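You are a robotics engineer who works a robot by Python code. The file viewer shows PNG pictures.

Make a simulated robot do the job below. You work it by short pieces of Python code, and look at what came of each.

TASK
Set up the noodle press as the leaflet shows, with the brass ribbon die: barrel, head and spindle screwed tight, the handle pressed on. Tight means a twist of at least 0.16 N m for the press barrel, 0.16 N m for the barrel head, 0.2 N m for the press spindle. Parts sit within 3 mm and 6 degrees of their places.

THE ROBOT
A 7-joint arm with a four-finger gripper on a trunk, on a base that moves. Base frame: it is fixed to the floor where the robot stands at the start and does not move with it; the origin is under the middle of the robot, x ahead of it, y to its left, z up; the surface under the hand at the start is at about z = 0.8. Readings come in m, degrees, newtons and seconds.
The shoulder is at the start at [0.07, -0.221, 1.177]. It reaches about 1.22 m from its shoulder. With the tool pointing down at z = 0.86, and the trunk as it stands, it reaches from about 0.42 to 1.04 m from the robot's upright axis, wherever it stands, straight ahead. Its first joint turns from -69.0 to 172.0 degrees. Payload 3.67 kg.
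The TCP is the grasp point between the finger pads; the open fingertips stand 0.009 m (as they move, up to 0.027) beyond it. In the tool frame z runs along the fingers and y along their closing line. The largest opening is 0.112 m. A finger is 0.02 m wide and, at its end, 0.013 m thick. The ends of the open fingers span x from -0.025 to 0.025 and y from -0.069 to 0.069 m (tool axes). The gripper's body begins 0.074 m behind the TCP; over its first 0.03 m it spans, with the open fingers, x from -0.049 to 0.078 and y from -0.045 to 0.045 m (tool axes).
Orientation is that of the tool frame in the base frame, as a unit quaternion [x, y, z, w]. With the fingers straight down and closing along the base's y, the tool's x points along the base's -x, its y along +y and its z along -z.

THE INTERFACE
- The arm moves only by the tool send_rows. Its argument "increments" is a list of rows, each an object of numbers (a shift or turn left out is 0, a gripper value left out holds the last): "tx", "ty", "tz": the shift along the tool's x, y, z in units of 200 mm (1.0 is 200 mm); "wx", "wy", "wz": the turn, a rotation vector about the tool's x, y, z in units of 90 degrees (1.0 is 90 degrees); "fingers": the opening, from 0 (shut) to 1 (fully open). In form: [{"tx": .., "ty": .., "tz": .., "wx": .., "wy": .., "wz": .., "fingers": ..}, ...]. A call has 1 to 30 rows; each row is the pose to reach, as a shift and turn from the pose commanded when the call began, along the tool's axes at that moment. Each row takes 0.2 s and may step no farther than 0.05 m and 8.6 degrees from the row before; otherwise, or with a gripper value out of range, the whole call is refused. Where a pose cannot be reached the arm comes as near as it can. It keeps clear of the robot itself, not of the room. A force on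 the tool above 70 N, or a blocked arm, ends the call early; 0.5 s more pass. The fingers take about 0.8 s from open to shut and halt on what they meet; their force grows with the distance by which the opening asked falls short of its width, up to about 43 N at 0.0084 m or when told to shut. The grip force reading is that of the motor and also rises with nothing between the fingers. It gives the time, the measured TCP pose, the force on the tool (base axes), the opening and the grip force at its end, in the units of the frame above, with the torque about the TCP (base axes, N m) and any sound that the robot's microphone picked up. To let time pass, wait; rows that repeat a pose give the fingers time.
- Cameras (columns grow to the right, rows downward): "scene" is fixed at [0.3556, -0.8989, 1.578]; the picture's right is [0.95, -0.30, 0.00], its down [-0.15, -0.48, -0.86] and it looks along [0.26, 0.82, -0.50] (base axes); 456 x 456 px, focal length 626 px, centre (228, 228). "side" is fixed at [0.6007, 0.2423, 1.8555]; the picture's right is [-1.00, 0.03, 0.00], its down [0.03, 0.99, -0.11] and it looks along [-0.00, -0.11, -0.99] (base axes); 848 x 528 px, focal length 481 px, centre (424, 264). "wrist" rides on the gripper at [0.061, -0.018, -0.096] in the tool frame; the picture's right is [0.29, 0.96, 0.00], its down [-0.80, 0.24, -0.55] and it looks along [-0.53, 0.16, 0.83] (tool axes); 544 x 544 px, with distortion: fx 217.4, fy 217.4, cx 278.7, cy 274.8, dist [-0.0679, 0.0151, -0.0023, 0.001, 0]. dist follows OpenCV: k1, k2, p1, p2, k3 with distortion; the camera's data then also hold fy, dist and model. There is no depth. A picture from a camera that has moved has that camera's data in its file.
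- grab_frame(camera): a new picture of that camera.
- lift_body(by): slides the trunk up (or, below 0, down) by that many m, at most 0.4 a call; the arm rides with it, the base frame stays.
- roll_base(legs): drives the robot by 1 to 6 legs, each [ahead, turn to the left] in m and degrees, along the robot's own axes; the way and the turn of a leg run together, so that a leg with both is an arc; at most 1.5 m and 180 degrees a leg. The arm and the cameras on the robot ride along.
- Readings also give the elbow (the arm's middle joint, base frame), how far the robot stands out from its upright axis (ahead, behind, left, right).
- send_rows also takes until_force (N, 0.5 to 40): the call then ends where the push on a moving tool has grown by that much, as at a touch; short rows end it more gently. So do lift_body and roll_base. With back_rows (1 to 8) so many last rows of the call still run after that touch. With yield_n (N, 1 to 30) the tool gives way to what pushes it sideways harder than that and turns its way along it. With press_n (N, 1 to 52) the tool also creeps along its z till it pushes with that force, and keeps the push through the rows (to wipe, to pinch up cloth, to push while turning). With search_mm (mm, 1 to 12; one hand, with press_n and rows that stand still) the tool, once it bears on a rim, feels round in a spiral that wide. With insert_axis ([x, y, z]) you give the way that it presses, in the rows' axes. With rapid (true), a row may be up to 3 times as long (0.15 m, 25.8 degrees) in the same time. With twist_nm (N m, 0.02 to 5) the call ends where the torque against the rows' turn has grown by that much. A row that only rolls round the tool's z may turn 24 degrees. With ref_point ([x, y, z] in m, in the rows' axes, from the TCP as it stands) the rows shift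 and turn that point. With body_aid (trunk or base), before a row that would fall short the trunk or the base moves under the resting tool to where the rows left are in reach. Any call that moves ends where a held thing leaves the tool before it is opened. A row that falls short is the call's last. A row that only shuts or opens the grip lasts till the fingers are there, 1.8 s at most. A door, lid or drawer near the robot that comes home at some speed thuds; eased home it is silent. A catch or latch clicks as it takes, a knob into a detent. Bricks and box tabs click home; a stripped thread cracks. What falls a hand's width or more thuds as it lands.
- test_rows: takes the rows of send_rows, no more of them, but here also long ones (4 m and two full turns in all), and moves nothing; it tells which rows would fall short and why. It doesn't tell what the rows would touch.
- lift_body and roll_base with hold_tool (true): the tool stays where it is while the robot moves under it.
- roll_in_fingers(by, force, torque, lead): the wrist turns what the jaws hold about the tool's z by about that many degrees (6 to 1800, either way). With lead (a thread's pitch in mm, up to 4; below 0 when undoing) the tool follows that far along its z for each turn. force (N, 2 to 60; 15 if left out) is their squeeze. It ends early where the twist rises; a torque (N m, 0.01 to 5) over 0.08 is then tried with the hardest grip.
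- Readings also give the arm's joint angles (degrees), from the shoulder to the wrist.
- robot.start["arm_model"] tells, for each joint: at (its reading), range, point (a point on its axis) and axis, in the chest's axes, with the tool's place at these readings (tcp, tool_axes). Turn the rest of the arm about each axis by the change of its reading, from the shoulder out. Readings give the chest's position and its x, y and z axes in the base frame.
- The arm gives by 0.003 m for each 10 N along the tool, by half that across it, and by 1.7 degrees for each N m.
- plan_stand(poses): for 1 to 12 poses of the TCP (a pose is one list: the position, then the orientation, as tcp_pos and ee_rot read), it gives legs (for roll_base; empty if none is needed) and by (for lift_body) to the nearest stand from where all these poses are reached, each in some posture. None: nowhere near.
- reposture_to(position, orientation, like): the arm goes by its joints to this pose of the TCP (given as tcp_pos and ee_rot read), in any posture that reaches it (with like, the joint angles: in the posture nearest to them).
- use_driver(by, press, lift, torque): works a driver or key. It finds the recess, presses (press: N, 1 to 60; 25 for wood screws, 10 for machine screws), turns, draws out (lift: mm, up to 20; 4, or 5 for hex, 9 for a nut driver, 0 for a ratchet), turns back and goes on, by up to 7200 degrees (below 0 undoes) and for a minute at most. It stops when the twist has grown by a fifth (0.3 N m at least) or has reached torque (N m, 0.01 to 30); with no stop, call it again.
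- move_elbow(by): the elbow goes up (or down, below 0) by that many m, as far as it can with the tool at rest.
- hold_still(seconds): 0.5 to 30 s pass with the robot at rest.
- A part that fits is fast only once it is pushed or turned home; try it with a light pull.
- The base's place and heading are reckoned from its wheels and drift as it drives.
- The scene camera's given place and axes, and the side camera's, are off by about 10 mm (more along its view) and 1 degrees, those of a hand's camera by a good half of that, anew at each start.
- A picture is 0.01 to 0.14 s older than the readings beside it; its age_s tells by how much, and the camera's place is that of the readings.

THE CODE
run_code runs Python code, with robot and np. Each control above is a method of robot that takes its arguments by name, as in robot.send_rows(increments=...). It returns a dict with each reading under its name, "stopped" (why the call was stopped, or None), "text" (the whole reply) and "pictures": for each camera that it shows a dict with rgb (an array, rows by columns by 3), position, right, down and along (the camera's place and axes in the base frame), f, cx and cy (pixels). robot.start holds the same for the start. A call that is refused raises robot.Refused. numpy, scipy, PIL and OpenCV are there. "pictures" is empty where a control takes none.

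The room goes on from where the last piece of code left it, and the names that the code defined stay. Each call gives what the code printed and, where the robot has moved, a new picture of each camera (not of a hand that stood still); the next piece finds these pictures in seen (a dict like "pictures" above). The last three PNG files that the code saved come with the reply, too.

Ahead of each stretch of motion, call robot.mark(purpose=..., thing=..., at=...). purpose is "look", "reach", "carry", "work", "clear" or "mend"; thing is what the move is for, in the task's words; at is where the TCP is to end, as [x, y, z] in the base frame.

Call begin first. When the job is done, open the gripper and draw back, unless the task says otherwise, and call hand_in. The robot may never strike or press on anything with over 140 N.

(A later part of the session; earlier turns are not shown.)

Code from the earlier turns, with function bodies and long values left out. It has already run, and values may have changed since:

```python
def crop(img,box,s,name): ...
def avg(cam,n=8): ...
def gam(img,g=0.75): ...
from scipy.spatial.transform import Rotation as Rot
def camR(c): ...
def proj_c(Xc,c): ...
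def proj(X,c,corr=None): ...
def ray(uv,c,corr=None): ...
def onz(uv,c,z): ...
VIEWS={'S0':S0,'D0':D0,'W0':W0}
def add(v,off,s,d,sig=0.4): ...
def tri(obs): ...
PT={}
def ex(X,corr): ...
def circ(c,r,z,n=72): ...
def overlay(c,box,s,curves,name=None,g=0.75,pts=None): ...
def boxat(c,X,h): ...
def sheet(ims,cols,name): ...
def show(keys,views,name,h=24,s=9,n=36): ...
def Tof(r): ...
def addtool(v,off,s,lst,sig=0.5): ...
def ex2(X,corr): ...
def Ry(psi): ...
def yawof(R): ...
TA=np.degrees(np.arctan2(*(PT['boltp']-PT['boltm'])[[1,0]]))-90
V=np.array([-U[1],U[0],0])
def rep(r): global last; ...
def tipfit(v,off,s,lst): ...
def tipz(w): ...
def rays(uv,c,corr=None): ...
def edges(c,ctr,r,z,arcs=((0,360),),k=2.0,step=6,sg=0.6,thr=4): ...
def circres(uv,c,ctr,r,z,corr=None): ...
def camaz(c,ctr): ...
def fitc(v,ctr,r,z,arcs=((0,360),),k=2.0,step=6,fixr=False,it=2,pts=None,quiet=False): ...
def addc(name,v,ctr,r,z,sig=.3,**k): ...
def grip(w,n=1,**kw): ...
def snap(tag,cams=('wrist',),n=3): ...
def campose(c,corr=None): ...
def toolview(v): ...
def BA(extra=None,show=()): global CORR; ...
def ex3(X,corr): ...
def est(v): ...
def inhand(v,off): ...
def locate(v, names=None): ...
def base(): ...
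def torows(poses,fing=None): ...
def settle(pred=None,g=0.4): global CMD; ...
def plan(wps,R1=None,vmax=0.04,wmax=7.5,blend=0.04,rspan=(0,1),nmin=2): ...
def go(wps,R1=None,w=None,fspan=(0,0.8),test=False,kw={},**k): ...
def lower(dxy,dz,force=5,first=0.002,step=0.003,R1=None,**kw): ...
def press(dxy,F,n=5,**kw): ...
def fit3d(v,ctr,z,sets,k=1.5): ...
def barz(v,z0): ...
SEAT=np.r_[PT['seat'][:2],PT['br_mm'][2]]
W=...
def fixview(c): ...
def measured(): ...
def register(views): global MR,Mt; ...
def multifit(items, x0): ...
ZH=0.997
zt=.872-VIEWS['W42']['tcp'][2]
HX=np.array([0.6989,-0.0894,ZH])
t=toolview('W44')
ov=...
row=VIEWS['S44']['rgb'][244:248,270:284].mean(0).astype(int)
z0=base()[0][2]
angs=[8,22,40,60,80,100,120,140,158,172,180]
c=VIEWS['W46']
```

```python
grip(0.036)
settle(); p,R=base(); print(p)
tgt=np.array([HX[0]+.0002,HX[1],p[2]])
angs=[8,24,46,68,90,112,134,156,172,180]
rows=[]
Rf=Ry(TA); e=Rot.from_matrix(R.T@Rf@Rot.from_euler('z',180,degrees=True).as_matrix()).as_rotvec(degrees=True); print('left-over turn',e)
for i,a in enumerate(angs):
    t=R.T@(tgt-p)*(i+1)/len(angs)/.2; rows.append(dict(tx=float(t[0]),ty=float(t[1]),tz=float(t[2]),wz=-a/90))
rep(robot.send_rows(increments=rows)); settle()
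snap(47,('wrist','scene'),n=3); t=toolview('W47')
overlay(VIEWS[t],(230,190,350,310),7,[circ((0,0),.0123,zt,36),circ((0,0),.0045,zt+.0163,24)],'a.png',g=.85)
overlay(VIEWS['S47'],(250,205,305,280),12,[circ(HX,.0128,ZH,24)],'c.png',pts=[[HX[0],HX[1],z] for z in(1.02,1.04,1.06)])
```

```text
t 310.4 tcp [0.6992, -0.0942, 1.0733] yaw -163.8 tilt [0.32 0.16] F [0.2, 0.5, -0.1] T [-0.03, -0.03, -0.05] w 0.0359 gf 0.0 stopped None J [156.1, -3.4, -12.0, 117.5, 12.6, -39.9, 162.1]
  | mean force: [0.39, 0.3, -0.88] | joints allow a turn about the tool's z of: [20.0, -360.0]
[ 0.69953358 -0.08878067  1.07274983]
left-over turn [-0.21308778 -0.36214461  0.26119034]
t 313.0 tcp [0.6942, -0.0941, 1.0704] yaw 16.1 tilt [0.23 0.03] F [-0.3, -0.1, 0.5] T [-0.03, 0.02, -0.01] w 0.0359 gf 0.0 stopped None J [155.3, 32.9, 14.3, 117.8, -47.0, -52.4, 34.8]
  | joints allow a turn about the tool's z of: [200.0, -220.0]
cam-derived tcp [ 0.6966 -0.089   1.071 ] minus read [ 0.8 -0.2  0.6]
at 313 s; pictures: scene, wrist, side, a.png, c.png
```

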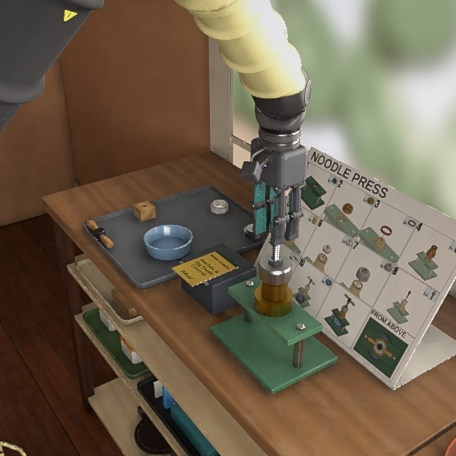

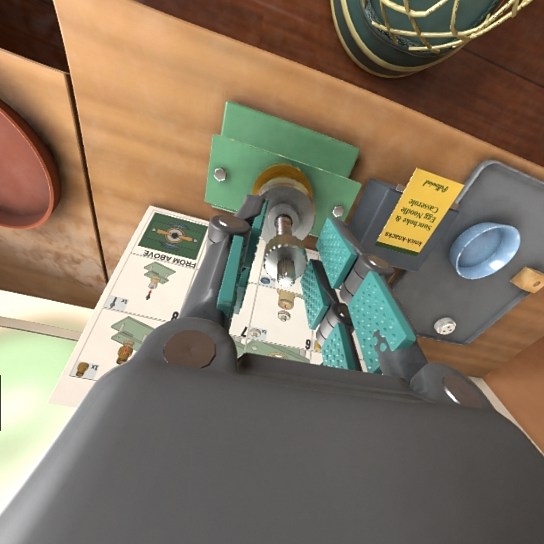

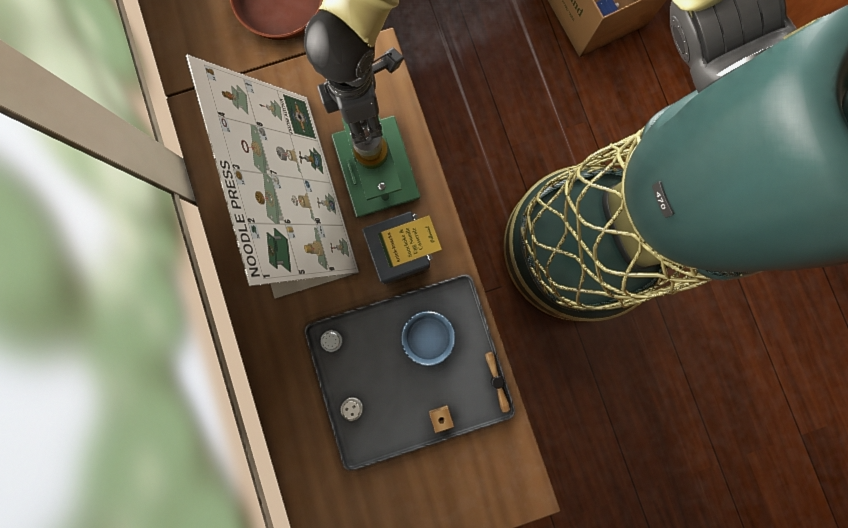

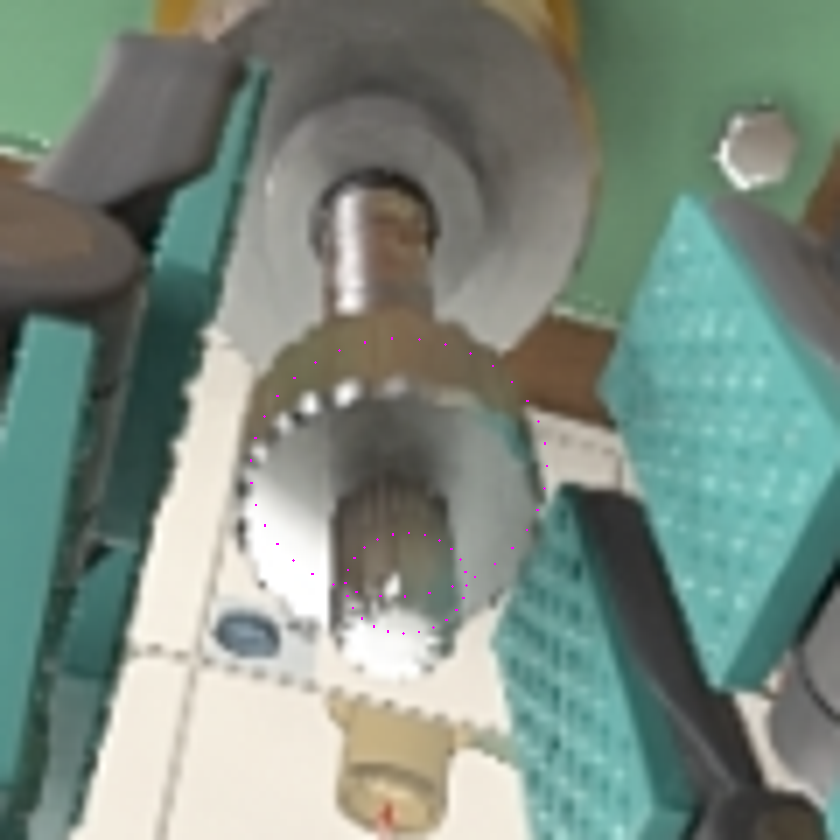

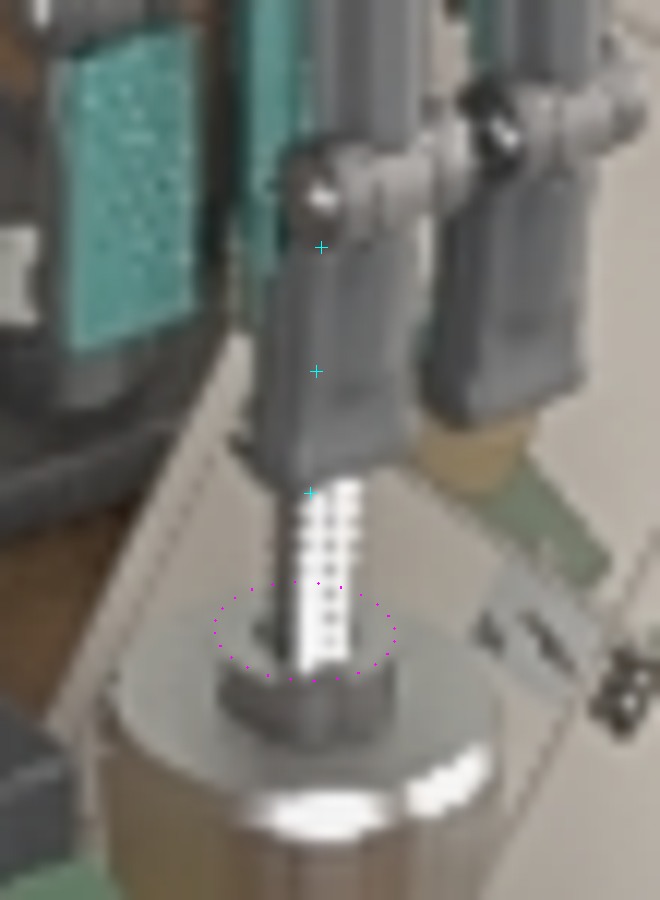

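```python
for z in(-.007,-.0085,-.010): print(z,onz(np.array([230,190])+np.array([390,516])/7,VIEWS[t],z))
p,R=base(); q=p+[.0015,-.0003,0]
rep(robot.send_rows(increments=torows([(q,R)]*2,[.031/.112,.027/.112]))); settle((q,R))
rep(robot.roll_in_fingers(by=1620,force=25,torque=0.31,lead=4.0)); settle()
snap(48,('wrist','scene'),n=3); t=toolview('W48')
overlay(VIEWS[t],(230,190,350,310),7,[circ((0,0),.0123,zt,36),circ((0,0),.0045,zt+.0163,24)],'a.png',g=.85)
overlay(VIEWS['S48'],(245,205,310,290),12,[circ(HX,.0128,ZH,24)],'c.png',pts=[[HX[0],HX[1],z] for z in(1.02,1.04,1.06)])
```

```text
-0.007 [ 0.0014779  -0.00044248 -0.007     ]
-0.0085 [ 0.00234157 -0.0001279  -0.0085    ]
-0.01 [ 0.00320525  0.00018669 -0.01      ]
t 313.6 tcp [0.6973, -0.0949, 1.0705] yaw 16.1 tilt [0.23 0.03] F [0.2, 0.2, 0.3] T [0.02, -0.01, -0.01] w 0.0268 gf 0.0 stopped None J [155.1, 32.9, 14.3, 117.6, -47.0, -52.5, 34.7]
  | joints allow a turn about the tool's z of: [200.0, -220.0]
  track err mm [-0.5 -1.  -0.7] deg [ 0.11 -0.02  0.04]
t 377.7 tcp [0.6976, -0.094, 1.0596] yaw -165.3 tilt [0.11 0.01] F [-0.1, -0.5, -0.1] T [0.03, -0.01, -0.01] w 0.0367 gf 0.1 stopped None J [151.6, -14.5, -20.4, 117.7, 32.7, -43.7, 145.8]
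  | mean force: [-0.2, -0.89, -0.76] | fingers rolled: 1080.0 | strokes: 7
cam-derived tcp [ 0.6991 -0.088   1.0597] minus read [-0.1  0.6  0.1]
at 378 s; pictures: scene, wrist, side, a.png, c.png
```

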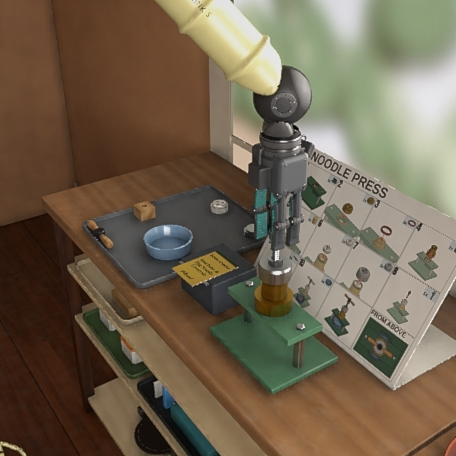

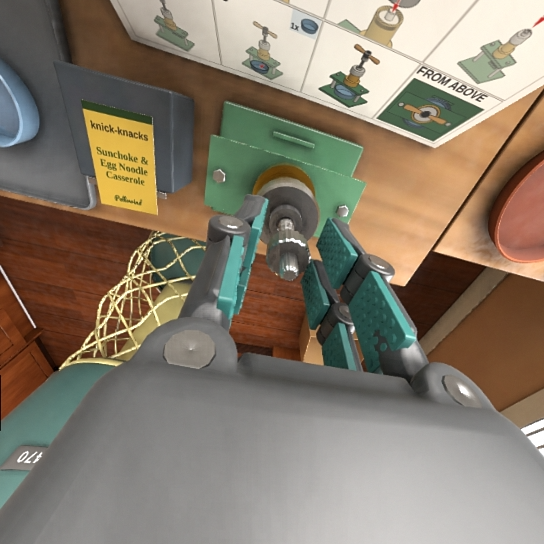

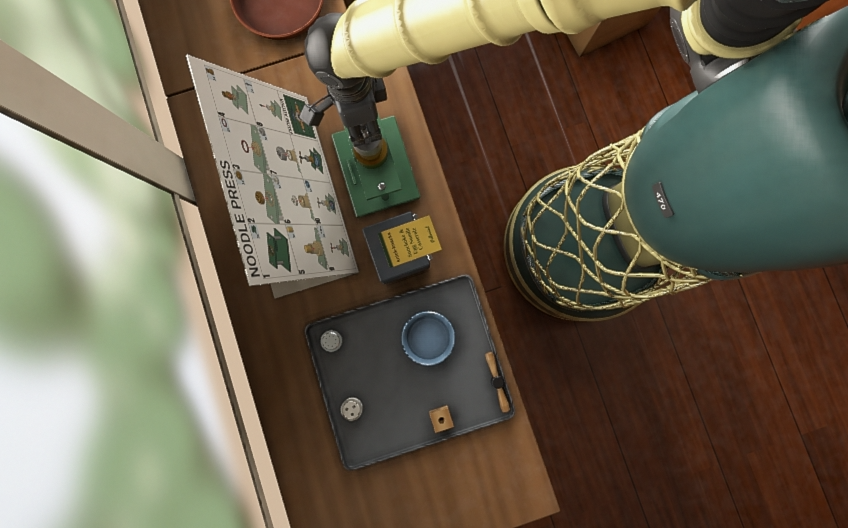

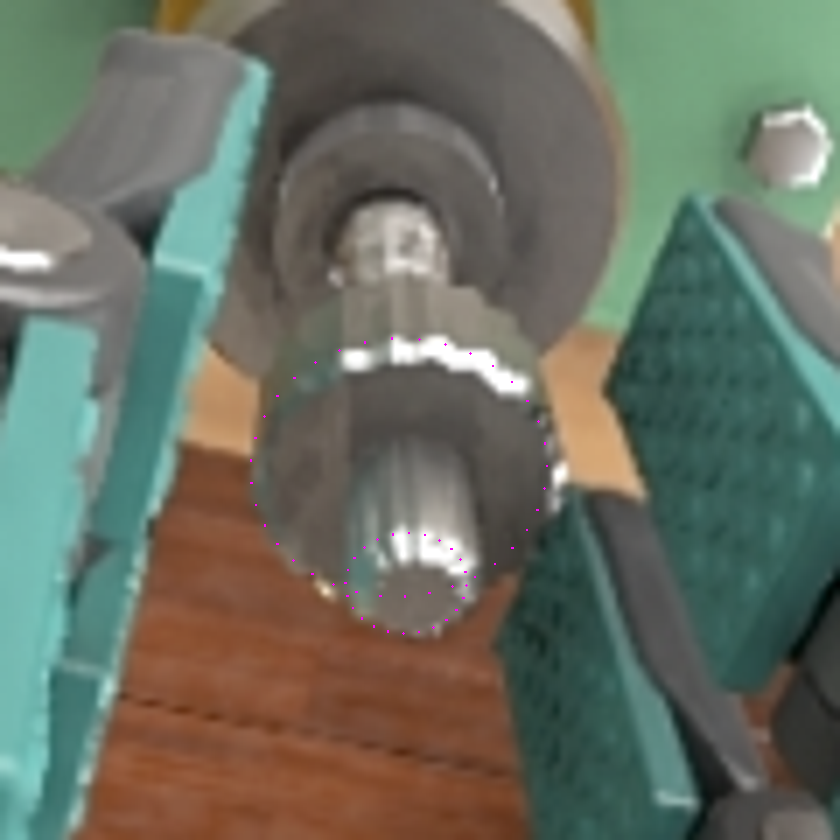

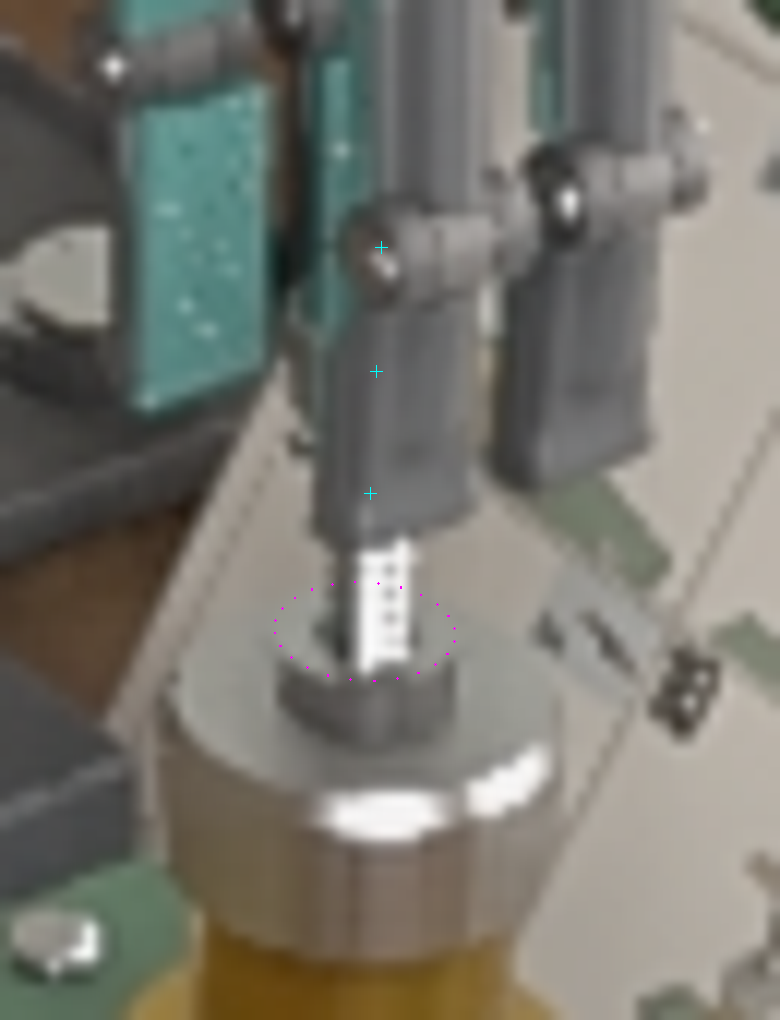

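```python
robot.mark(purpose="work", thing="press spindle", at=[0.699,-0.093,1.057])
r=robot.roll_in_fingers(by=900,force=25,torque=0.31,lead=4.0)
print(r['text'])
rep(r)
```

```text
t: 410.5
tcp_pos: [0.6991, -0.0951, 1.0578]
ee_rot: [-0.163, 0.987, -0.002, -0.003]
contact_force: [0.5, 0.4, 0.6]
mean force: [-0.18, -0.12, -0.12]
torque: [0.03, -0.04, 0.0]
grip_width: 0.035
grip_force: 0.2
joint angles: [155.5, 24.6, 7.7, 117.4, -37.0, -45.9, 23.5]
elbow: [0.415, -0.3228, 1.5956]
trunk travel left (down, up): [-0.625, 0.215]
robot x, y, heading: [-0.0006, -0.0003, 17.7]
stands out: [0.707, 0.28, 0.3, 0.52]
chest position: [-0.0, -0.0007, 1.1764]
chest axes: [[0.9532, 0.3023, -0.0001], [-0.3023, 0.9532, 0.0004], [0.0003, -0.0003, 1.0]]
fingers rolled: 217.0
strokes: 4
stopped: the twist at the wrist rose to the torque asked for
t 410.5 tcp [0.6991, -0.0951, 1.0578] yaw 18.8 tilt [-0.3  -0.28] F [0.5, 0.4, 0.6] T [0.03, -0.04, 0.0] w 0.035 gf 0.2 stopped the twist at the wrist rose to the torque asked for J [155.5, 24.6, 7.7, 117.4, -37.0, -45.9, 23.5]
  | mean force: [-0.18, -0.12, -0.12] | fingers rolled: 217.0 | strokes: 4 | stopped: the twist at the wrist rose to the torque asked for
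at 411 s; pictures: scene, wrist, side
```

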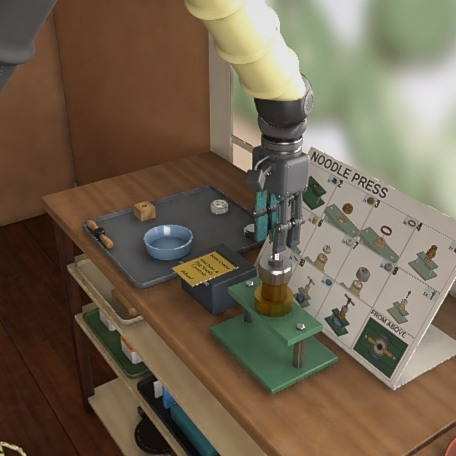

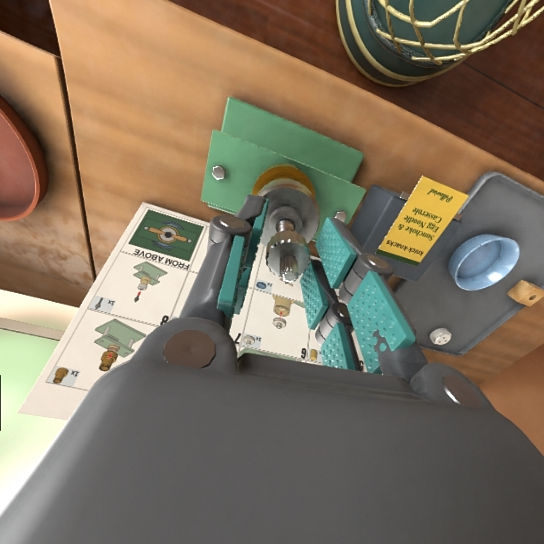

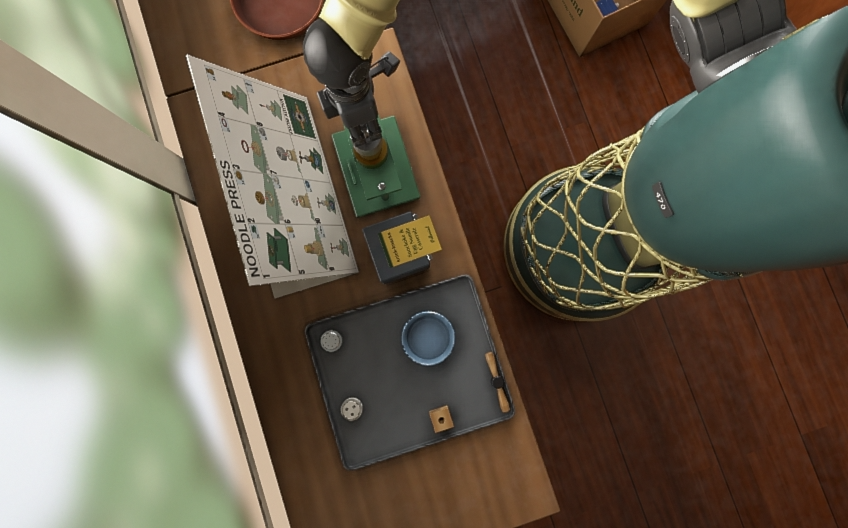

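```python
settle()
snap(49)
print(base()); print(measured())
import inspect
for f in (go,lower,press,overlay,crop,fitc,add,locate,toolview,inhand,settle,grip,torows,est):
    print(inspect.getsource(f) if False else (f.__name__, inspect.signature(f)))
print({k:np.round(v,4).tolist() for k,v in PT.items()})
```

```text
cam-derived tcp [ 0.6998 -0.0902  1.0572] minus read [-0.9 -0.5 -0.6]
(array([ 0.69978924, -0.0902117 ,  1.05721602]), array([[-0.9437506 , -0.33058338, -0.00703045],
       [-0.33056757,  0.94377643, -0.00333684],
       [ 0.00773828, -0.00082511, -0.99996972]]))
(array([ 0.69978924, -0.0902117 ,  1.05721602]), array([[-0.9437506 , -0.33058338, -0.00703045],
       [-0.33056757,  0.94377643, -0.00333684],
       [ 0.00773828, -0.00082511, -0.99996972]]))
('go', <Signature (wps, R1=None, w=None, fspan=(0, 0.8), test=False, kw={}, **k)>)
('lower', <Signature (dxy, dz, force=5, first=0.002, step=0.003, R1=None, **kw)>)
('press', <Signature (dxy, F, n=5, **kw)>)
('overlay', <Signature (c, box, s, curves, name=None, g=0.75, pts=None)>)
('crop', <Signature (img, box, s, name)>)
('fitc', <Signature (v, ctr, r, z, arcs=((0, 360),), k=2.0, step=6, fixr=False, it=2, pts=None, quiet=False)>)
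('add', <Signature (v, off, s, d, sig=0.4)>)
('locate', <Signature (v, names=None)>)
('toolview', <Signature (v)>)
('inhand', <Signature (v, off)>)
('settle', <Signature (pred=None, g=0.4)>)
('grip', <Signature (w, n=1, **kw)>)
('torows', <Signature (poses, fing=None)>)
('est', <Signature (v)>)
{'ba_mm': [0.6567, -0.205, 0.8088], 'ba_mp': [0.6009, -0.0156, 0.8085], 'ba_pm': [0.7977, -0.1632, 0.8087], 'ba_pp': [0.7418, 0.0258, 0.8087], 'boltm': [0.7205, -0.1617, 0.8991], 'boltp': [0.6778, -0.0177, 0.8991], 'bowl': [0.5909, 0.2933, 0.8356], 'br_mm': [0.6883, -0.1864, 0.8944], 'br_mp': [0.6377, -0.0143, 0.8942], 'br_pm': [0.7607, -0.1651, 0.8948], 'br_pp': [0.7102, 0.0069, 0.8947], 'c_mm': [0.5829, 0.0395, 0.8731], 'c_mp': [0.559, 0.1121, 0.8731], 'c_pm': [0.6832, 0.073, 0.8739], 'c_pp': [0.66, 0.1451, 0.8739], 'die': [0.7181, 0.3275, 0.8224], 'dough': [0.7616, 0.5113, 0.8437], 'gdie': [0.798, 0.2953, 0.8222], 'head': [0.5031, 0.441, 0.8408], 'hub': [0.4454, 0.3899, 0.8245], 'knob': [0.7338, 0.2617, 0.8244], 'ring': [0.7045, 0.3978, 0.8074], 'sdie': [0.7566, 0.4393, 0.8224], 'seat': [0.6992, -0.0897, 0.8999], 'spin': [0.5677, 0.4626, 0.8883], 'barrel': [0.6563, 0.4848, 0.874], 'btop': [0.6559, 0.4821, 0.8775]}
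at 411 s; pictures: none, as the robot has not moved
```

```python
from PIL import Image
W=VIEWS['W49']; S=VIEWS['S49']; D=VIEWS['D49']
print(W.keys())
crop(W['rgb'],(230,170,350,310),7,'a.png')
crop(D['rgb'],(460,335,530,425),10,'b.png')
crop(S['rgb'],(70,200,140,270),12,'c.png')
```

```text
Traceback (most recent call last):
  File "code82", line 2, in <module>
    W=VIEWS['W49']; S=VIEWS['S49']; D=VIEWS['D49']
                      ~~~~~^^^^^^^
KeyError: 'S49'
at 411 s; pictures: none, as the robot has not moved
```

```python
print(list(VIEWS.keys())[-12:])
import inspect
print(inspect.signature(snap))
snap(49,cams=('wrist','scene','side'))
print(list(VIEWS.keys())[-5:])
W=VIEWS['W49']; S=VIEWS['S49']; D=VIEWS['D49']
print(W.keys())
crop(W['rgb'],(230,170,350,310),7,'a.png')
crop(D['rgb'],(460,335,530,425),10,'b.png')
crop(S['rgb'],(70,200,140,270),12,'c.png')
```

```text
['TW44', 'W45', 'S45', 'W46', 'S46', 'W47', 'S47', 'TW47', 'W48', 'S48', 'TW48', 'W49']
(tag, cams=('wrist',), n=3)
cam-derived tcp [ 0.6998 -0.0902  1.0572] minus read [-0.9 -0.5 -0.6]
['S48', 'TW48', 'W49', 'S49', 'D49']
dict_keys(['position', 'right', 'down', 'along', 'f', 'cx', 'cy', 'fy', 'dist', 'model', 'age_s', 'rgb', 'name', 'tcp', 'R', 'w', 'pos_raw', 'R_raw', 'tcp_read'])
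at 411 s; pictures: a.png, b.png, c.png
```

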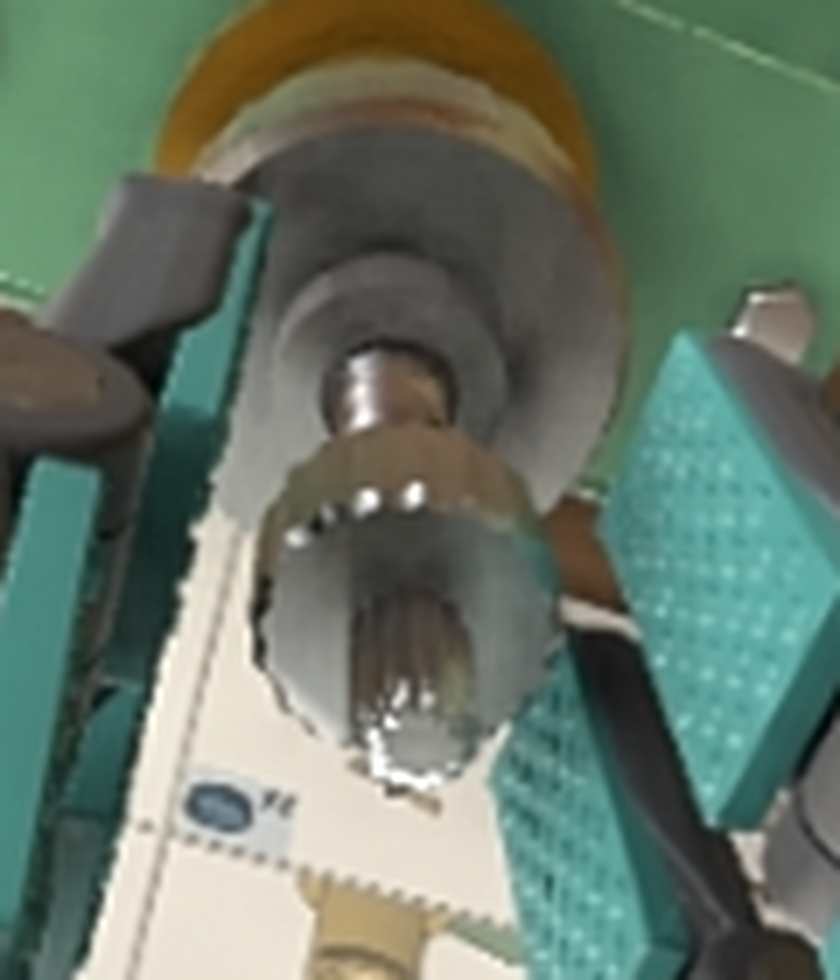

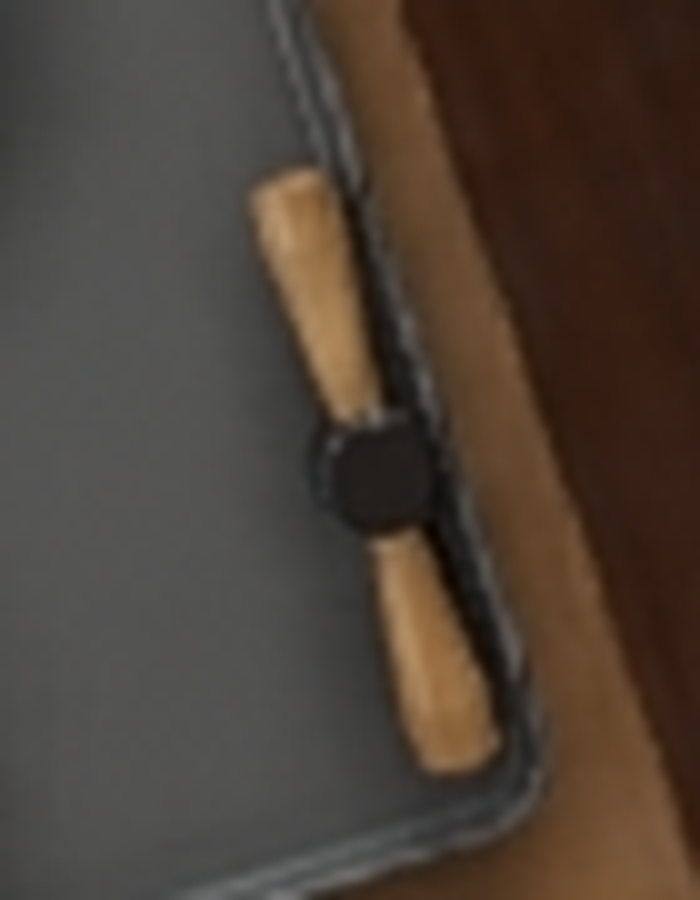

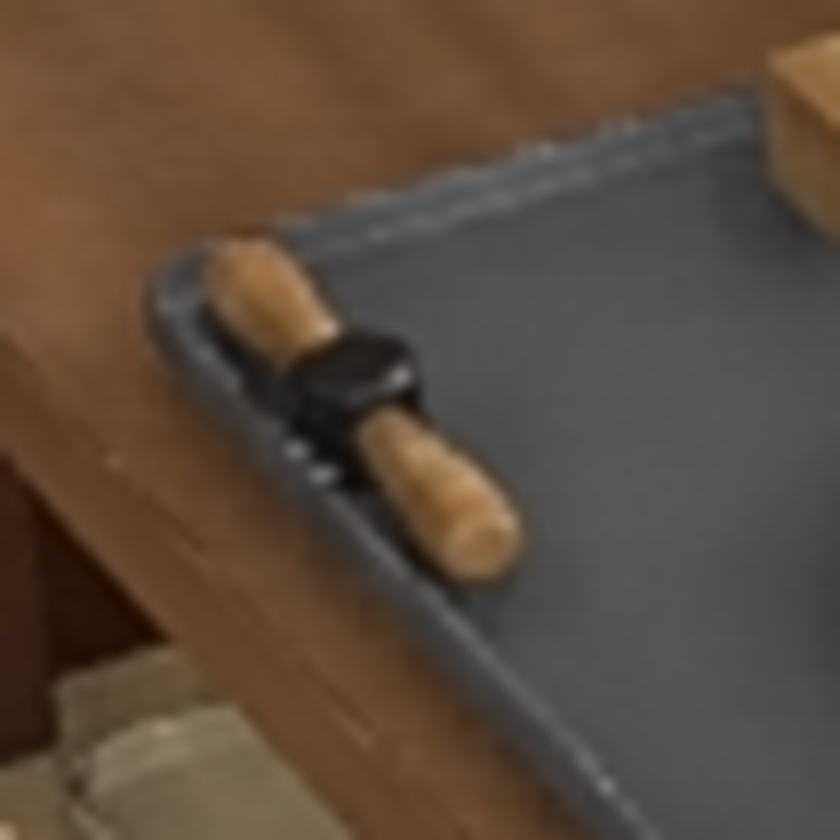

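```python
import inspect
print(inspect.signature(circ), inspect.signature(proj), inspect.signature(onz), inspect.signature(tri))
zc=1.0572-0.0115
cs=[circ(HX[:2],0.0123,zc),circ(HX[:2],0.0123,zc-0.013),circ(HX[:2],0.0045,zc),circ(HX[:2],0.0045,zc+0.016),circ(HX[:2],0.0285,0.987),circ(HX[:2],0.012,0.997)]
try:
    overlay('W49',(230,170,350,310),7,cs,'a.png')
except Exception as e:
    print(e); overlay(W,(230,170,350,310),7,cs,'a.png')
print(HX,SEAT)
```

```text
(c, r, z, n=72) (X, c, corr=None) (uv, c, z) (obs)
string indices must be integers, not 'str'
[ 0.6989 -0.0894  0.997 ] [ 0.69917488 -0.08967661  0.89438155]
at 411 s; pictures: a.png
```

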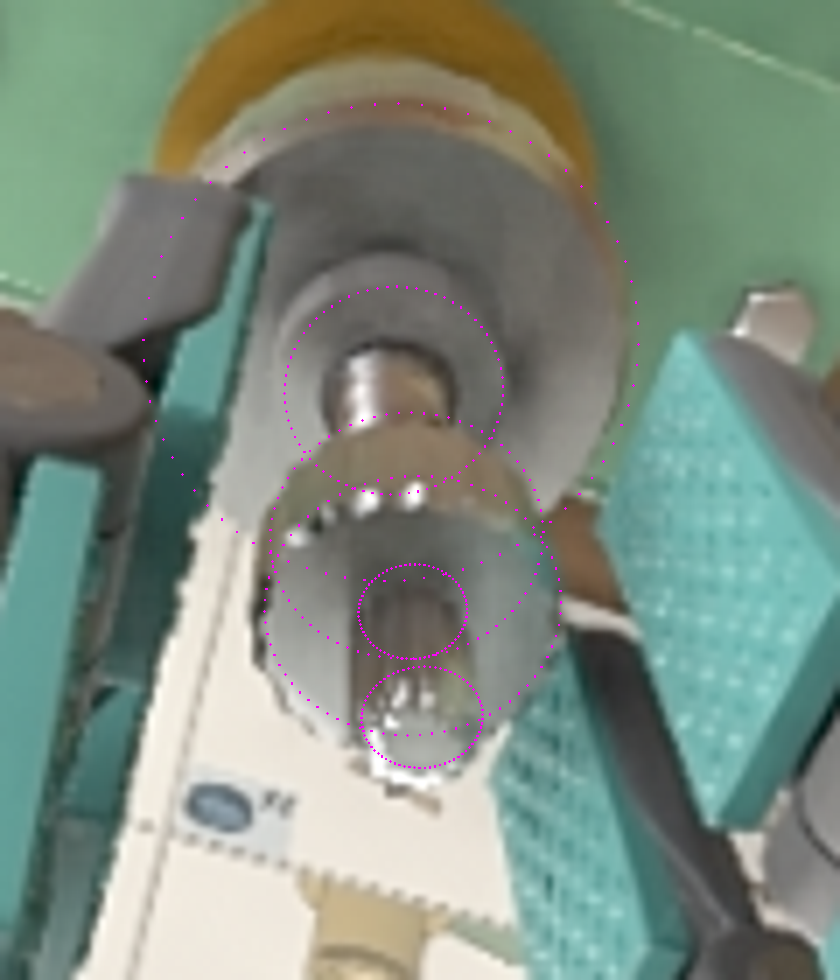

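```python
names=['br_mm','br_mp','br_pm','br_pp','ba_mm','ba_mp','boltm','boltp']
for n in names: print(n, np.round(proj(PT[n],W),1))
overlay(W,(190,85,380,235),5,[], 'a.png', pts={n:PT[n] for n in names})
crop(W['rgb'],(190,85,380,235),5,'b.png')
```

```text
br_mm [[213.  129.5]]
br_mp [[366.4 189.1]]
br_pm [[201.4 200. ]]
br_pp [[336.7 244.5]]
ba_mm [[228.4  96.9]]
ba_mp [[364.2 153.6]]
boltm [[218.7 172.5]]
boltp [[341.3 215.8]]
Traceback (most recent call last):
  File "code85", line 3, in <module>
    overlay(W,(190,85,380,235),5,[], 'a.png', pts={n:PT[n] for n in names})
    ~~~~~~~^^^^^^^^^^^^^^^^^^^^^^^^^^^^^^^^^^^^^^^^^^^^^^^^^^^^^^^^^^^^^^^^
  File "code5", line 12, in overlay
    for u in (proj(np.array(pts),c)-np.array(box[:2]))*s:
              ~~~~^^^^^^^^^^^^^^^^^
  File "code4", line 18, in proj
    p,R=campose(c,corr); return proj_c((np.atleast_2d(X)-p)@R,c)
                                        ~~~~~~~~~~~~~~~~^~
TypeError: unsupported operand type(s) for -: 'dict' and 'float'
at 411 s; pictures: none, as the robot has not moved
```

```python
overlay(W,(190,85,380,235),5,[], 'a.png', pts=[PT[n] for n in names])
```

```text
at 411 s; pictures: a.png
```

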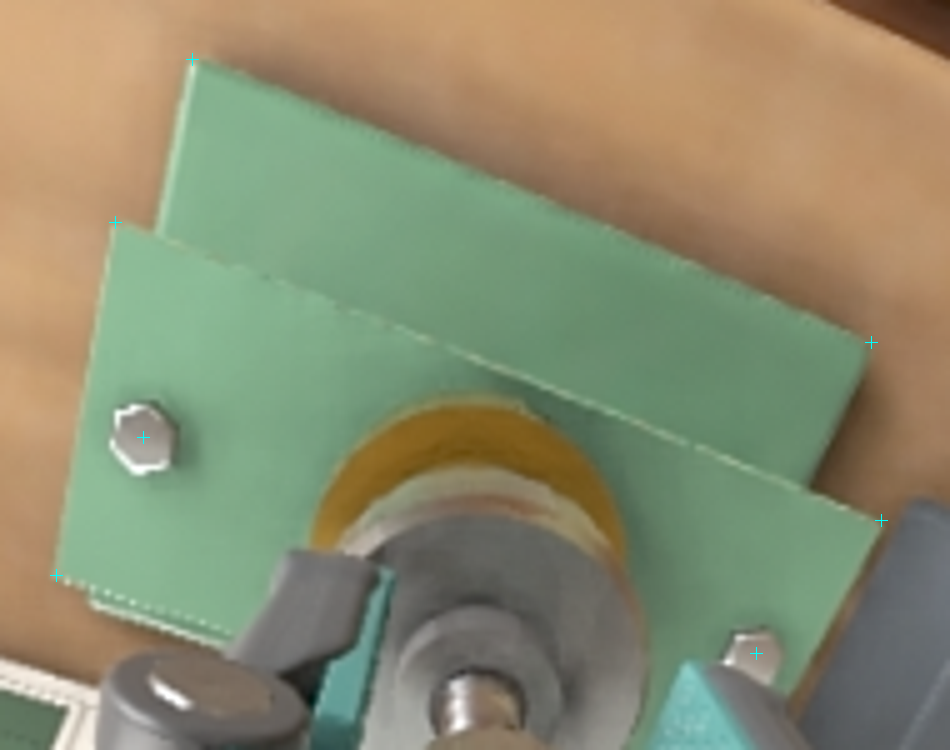

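```python
ax=np.array([0.6996,-0.0900])
for nm,zc in (('a.png',1.0475),):
    cs=[circ(ax,0.0123,zc),circ(ax,0.0123,zc-0.013),circ(ax,0.005,zc),circ(ax,0.005,zc+0.016),circ(ax,0.0285,0.987),circ(ax,0.012,0.997)]
    overlay(W,(245,200,325,300),10,cs,nm)
    u=proj(np.r_[ax,1.02],S)[0]; print(u)
    overlay(S,(int(u[0])-30,int(u[1])-45,int(u[0])+30,int(u[1])+35),12,cs,'b.png')
```

```text
[276.41577218 246.25992563]
at 411 s; pictures: a.png, b.png
```

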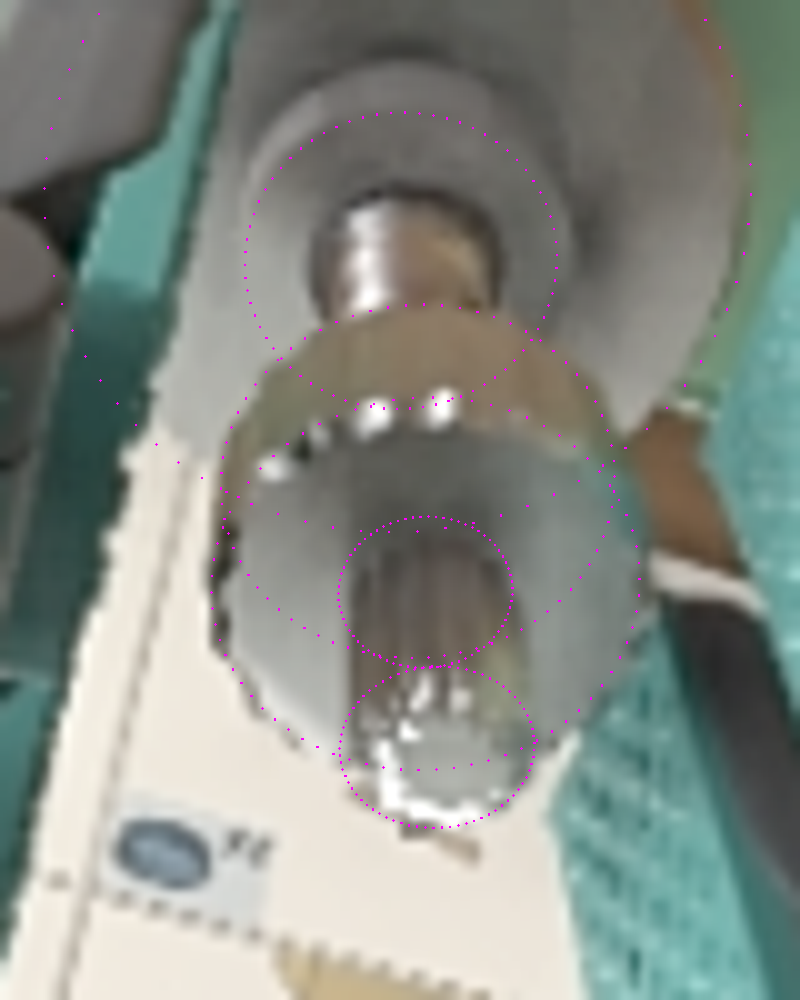

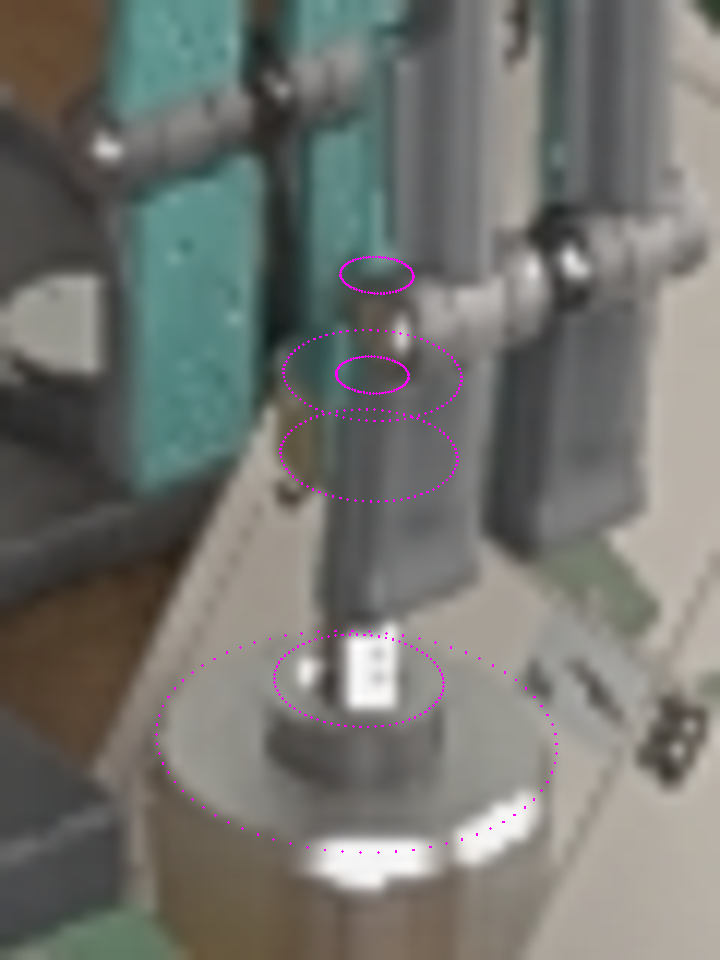

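```python
STUB=np.array([0.6996,-0.0900,1.0635])
p0=base()[0]
hub=PT['hub'].copy()
wps=[p0+[0,0,0.062],np.r_[0.56,0.17,1.09],np.r_[hub[:2],0.96],np.r_[hub[:2],0.90]]
r=go(wps,Ry(TA+90),w=0.042,fspan=(0.2,0.7),rspan=(0.15,0.85),test=True)
print(r if not isinstance(r,dict) else r['text'])
```

```text
every row is in reach
None
at 411 s; pictures: scene, wrist, side
```

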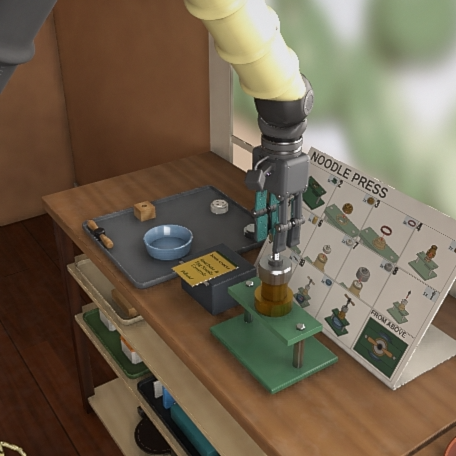

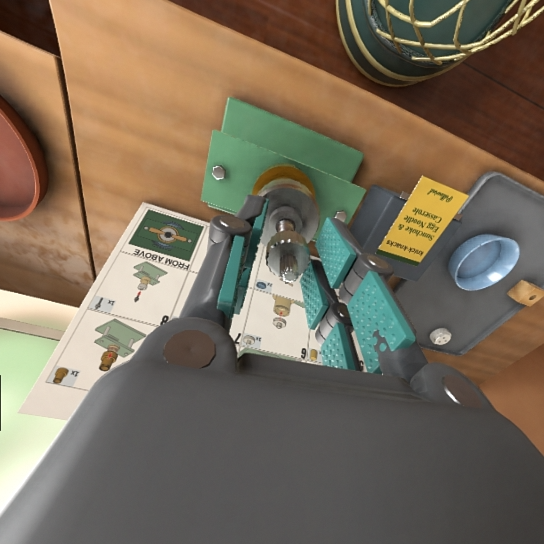

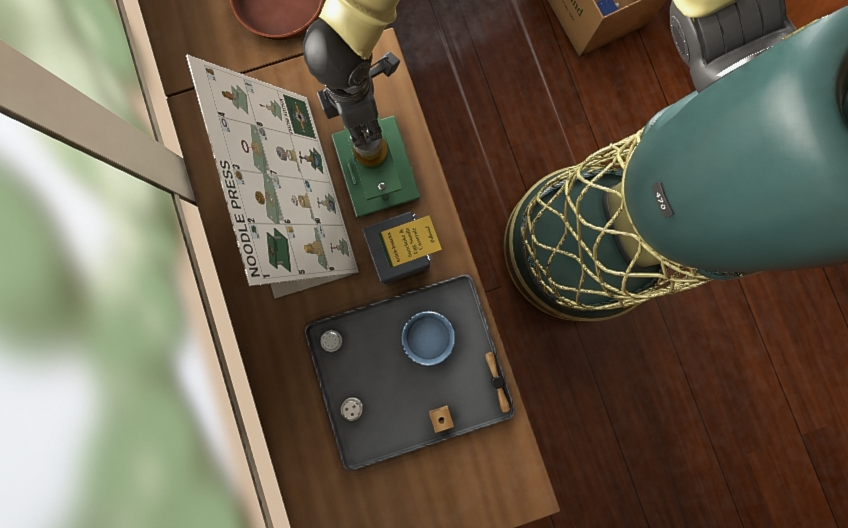

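```python
robot.mark(purpose="reach", thing="handle", at=[float(hub[0]),float(hub[1]),0.8435])
wps=[p0+[0,0,0.08],np.r_[0.56,0.17,1.09],np.r_[hub[:2],0.96],np.r_[hub[:2],0.90]]
r=go(wps,Ry(TA+90),w=0.042,fspan=(0.2,0.7),rspan=(0.15,0.85),blend=0.03)
snap(50,cams=('wrist','scene','side'))
```

```text
t 415.1 tcp [0.4484, 0.3868, 0.8992] yaw 105.9 tilt [ 0. -0.] F [0.5, 0.3, 0.2] T [0.01, 0.02, 0.0] w 0.0417 gf 0.1 stopped None J [129.5, -12.7, 47.2, 106.3, -48.3, -39.2, -6.1]
  | joints allow a turn about the tool's z of: [30.0, -180.0]
  track err mm [-0.8  0.5 -1.1] deg [-0.04 -0.16  0.01]
cam-derived tcp [0.4447 0.3904 0.8989] minus read [-0.9  0.6 -0.3]
at 415 s; pictures: scene, wrist, side
```

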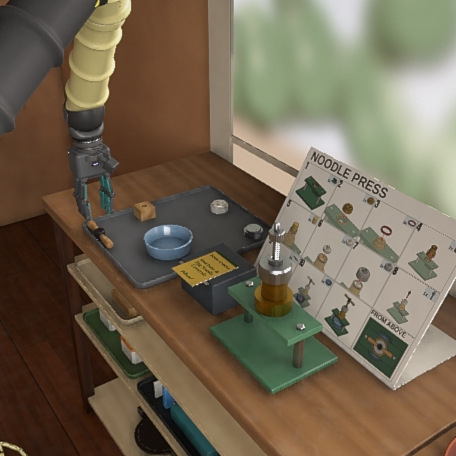

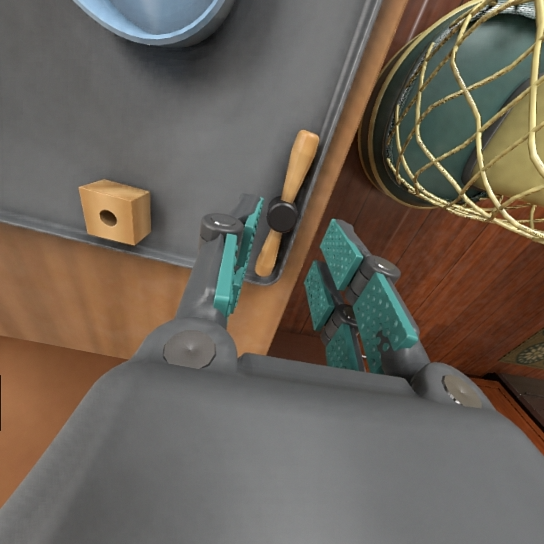

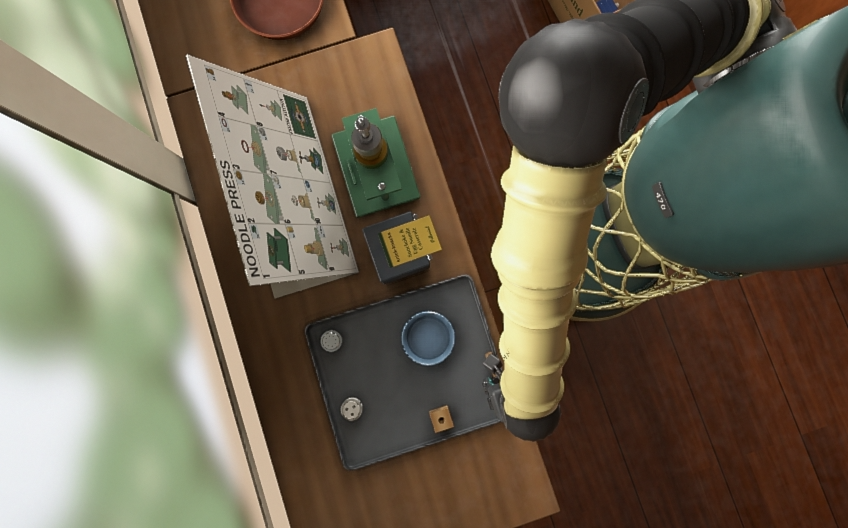

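```python
W=VIEWS['W50']; S=VIEWS['S50']; D=VIEWS['D50']
h=PT['hub']
cs=[circ(h[:2],0.0125,0.8245),circ(h[:2],0.0125,0.803), np.array([np.r_[h[:2],0.817]+V*t for t in np.linspace(-0.065,0.065,40)])]
overlay(W,(240,120,340,290),6,cs,'a.png')
overlay(W,(255,185,315,245),14,cs[:2],'b.png',g=0.55)
ax=STUB[:2]; zc=1.0475
cs=[circ(ax,0.0123,zc),circ(ax,0.0123,zc-0.013),circ(ax,0.005,zc),circ(ax,0.005,zc+0.016),circ(ax,0.0285,0.987),circ(ax,0.012,0.997)]
overlay(S,(246,205,306,285),12,cs,'c.png')
```

```text
at 415 s; pictures: a.png, b.png, c.png
```

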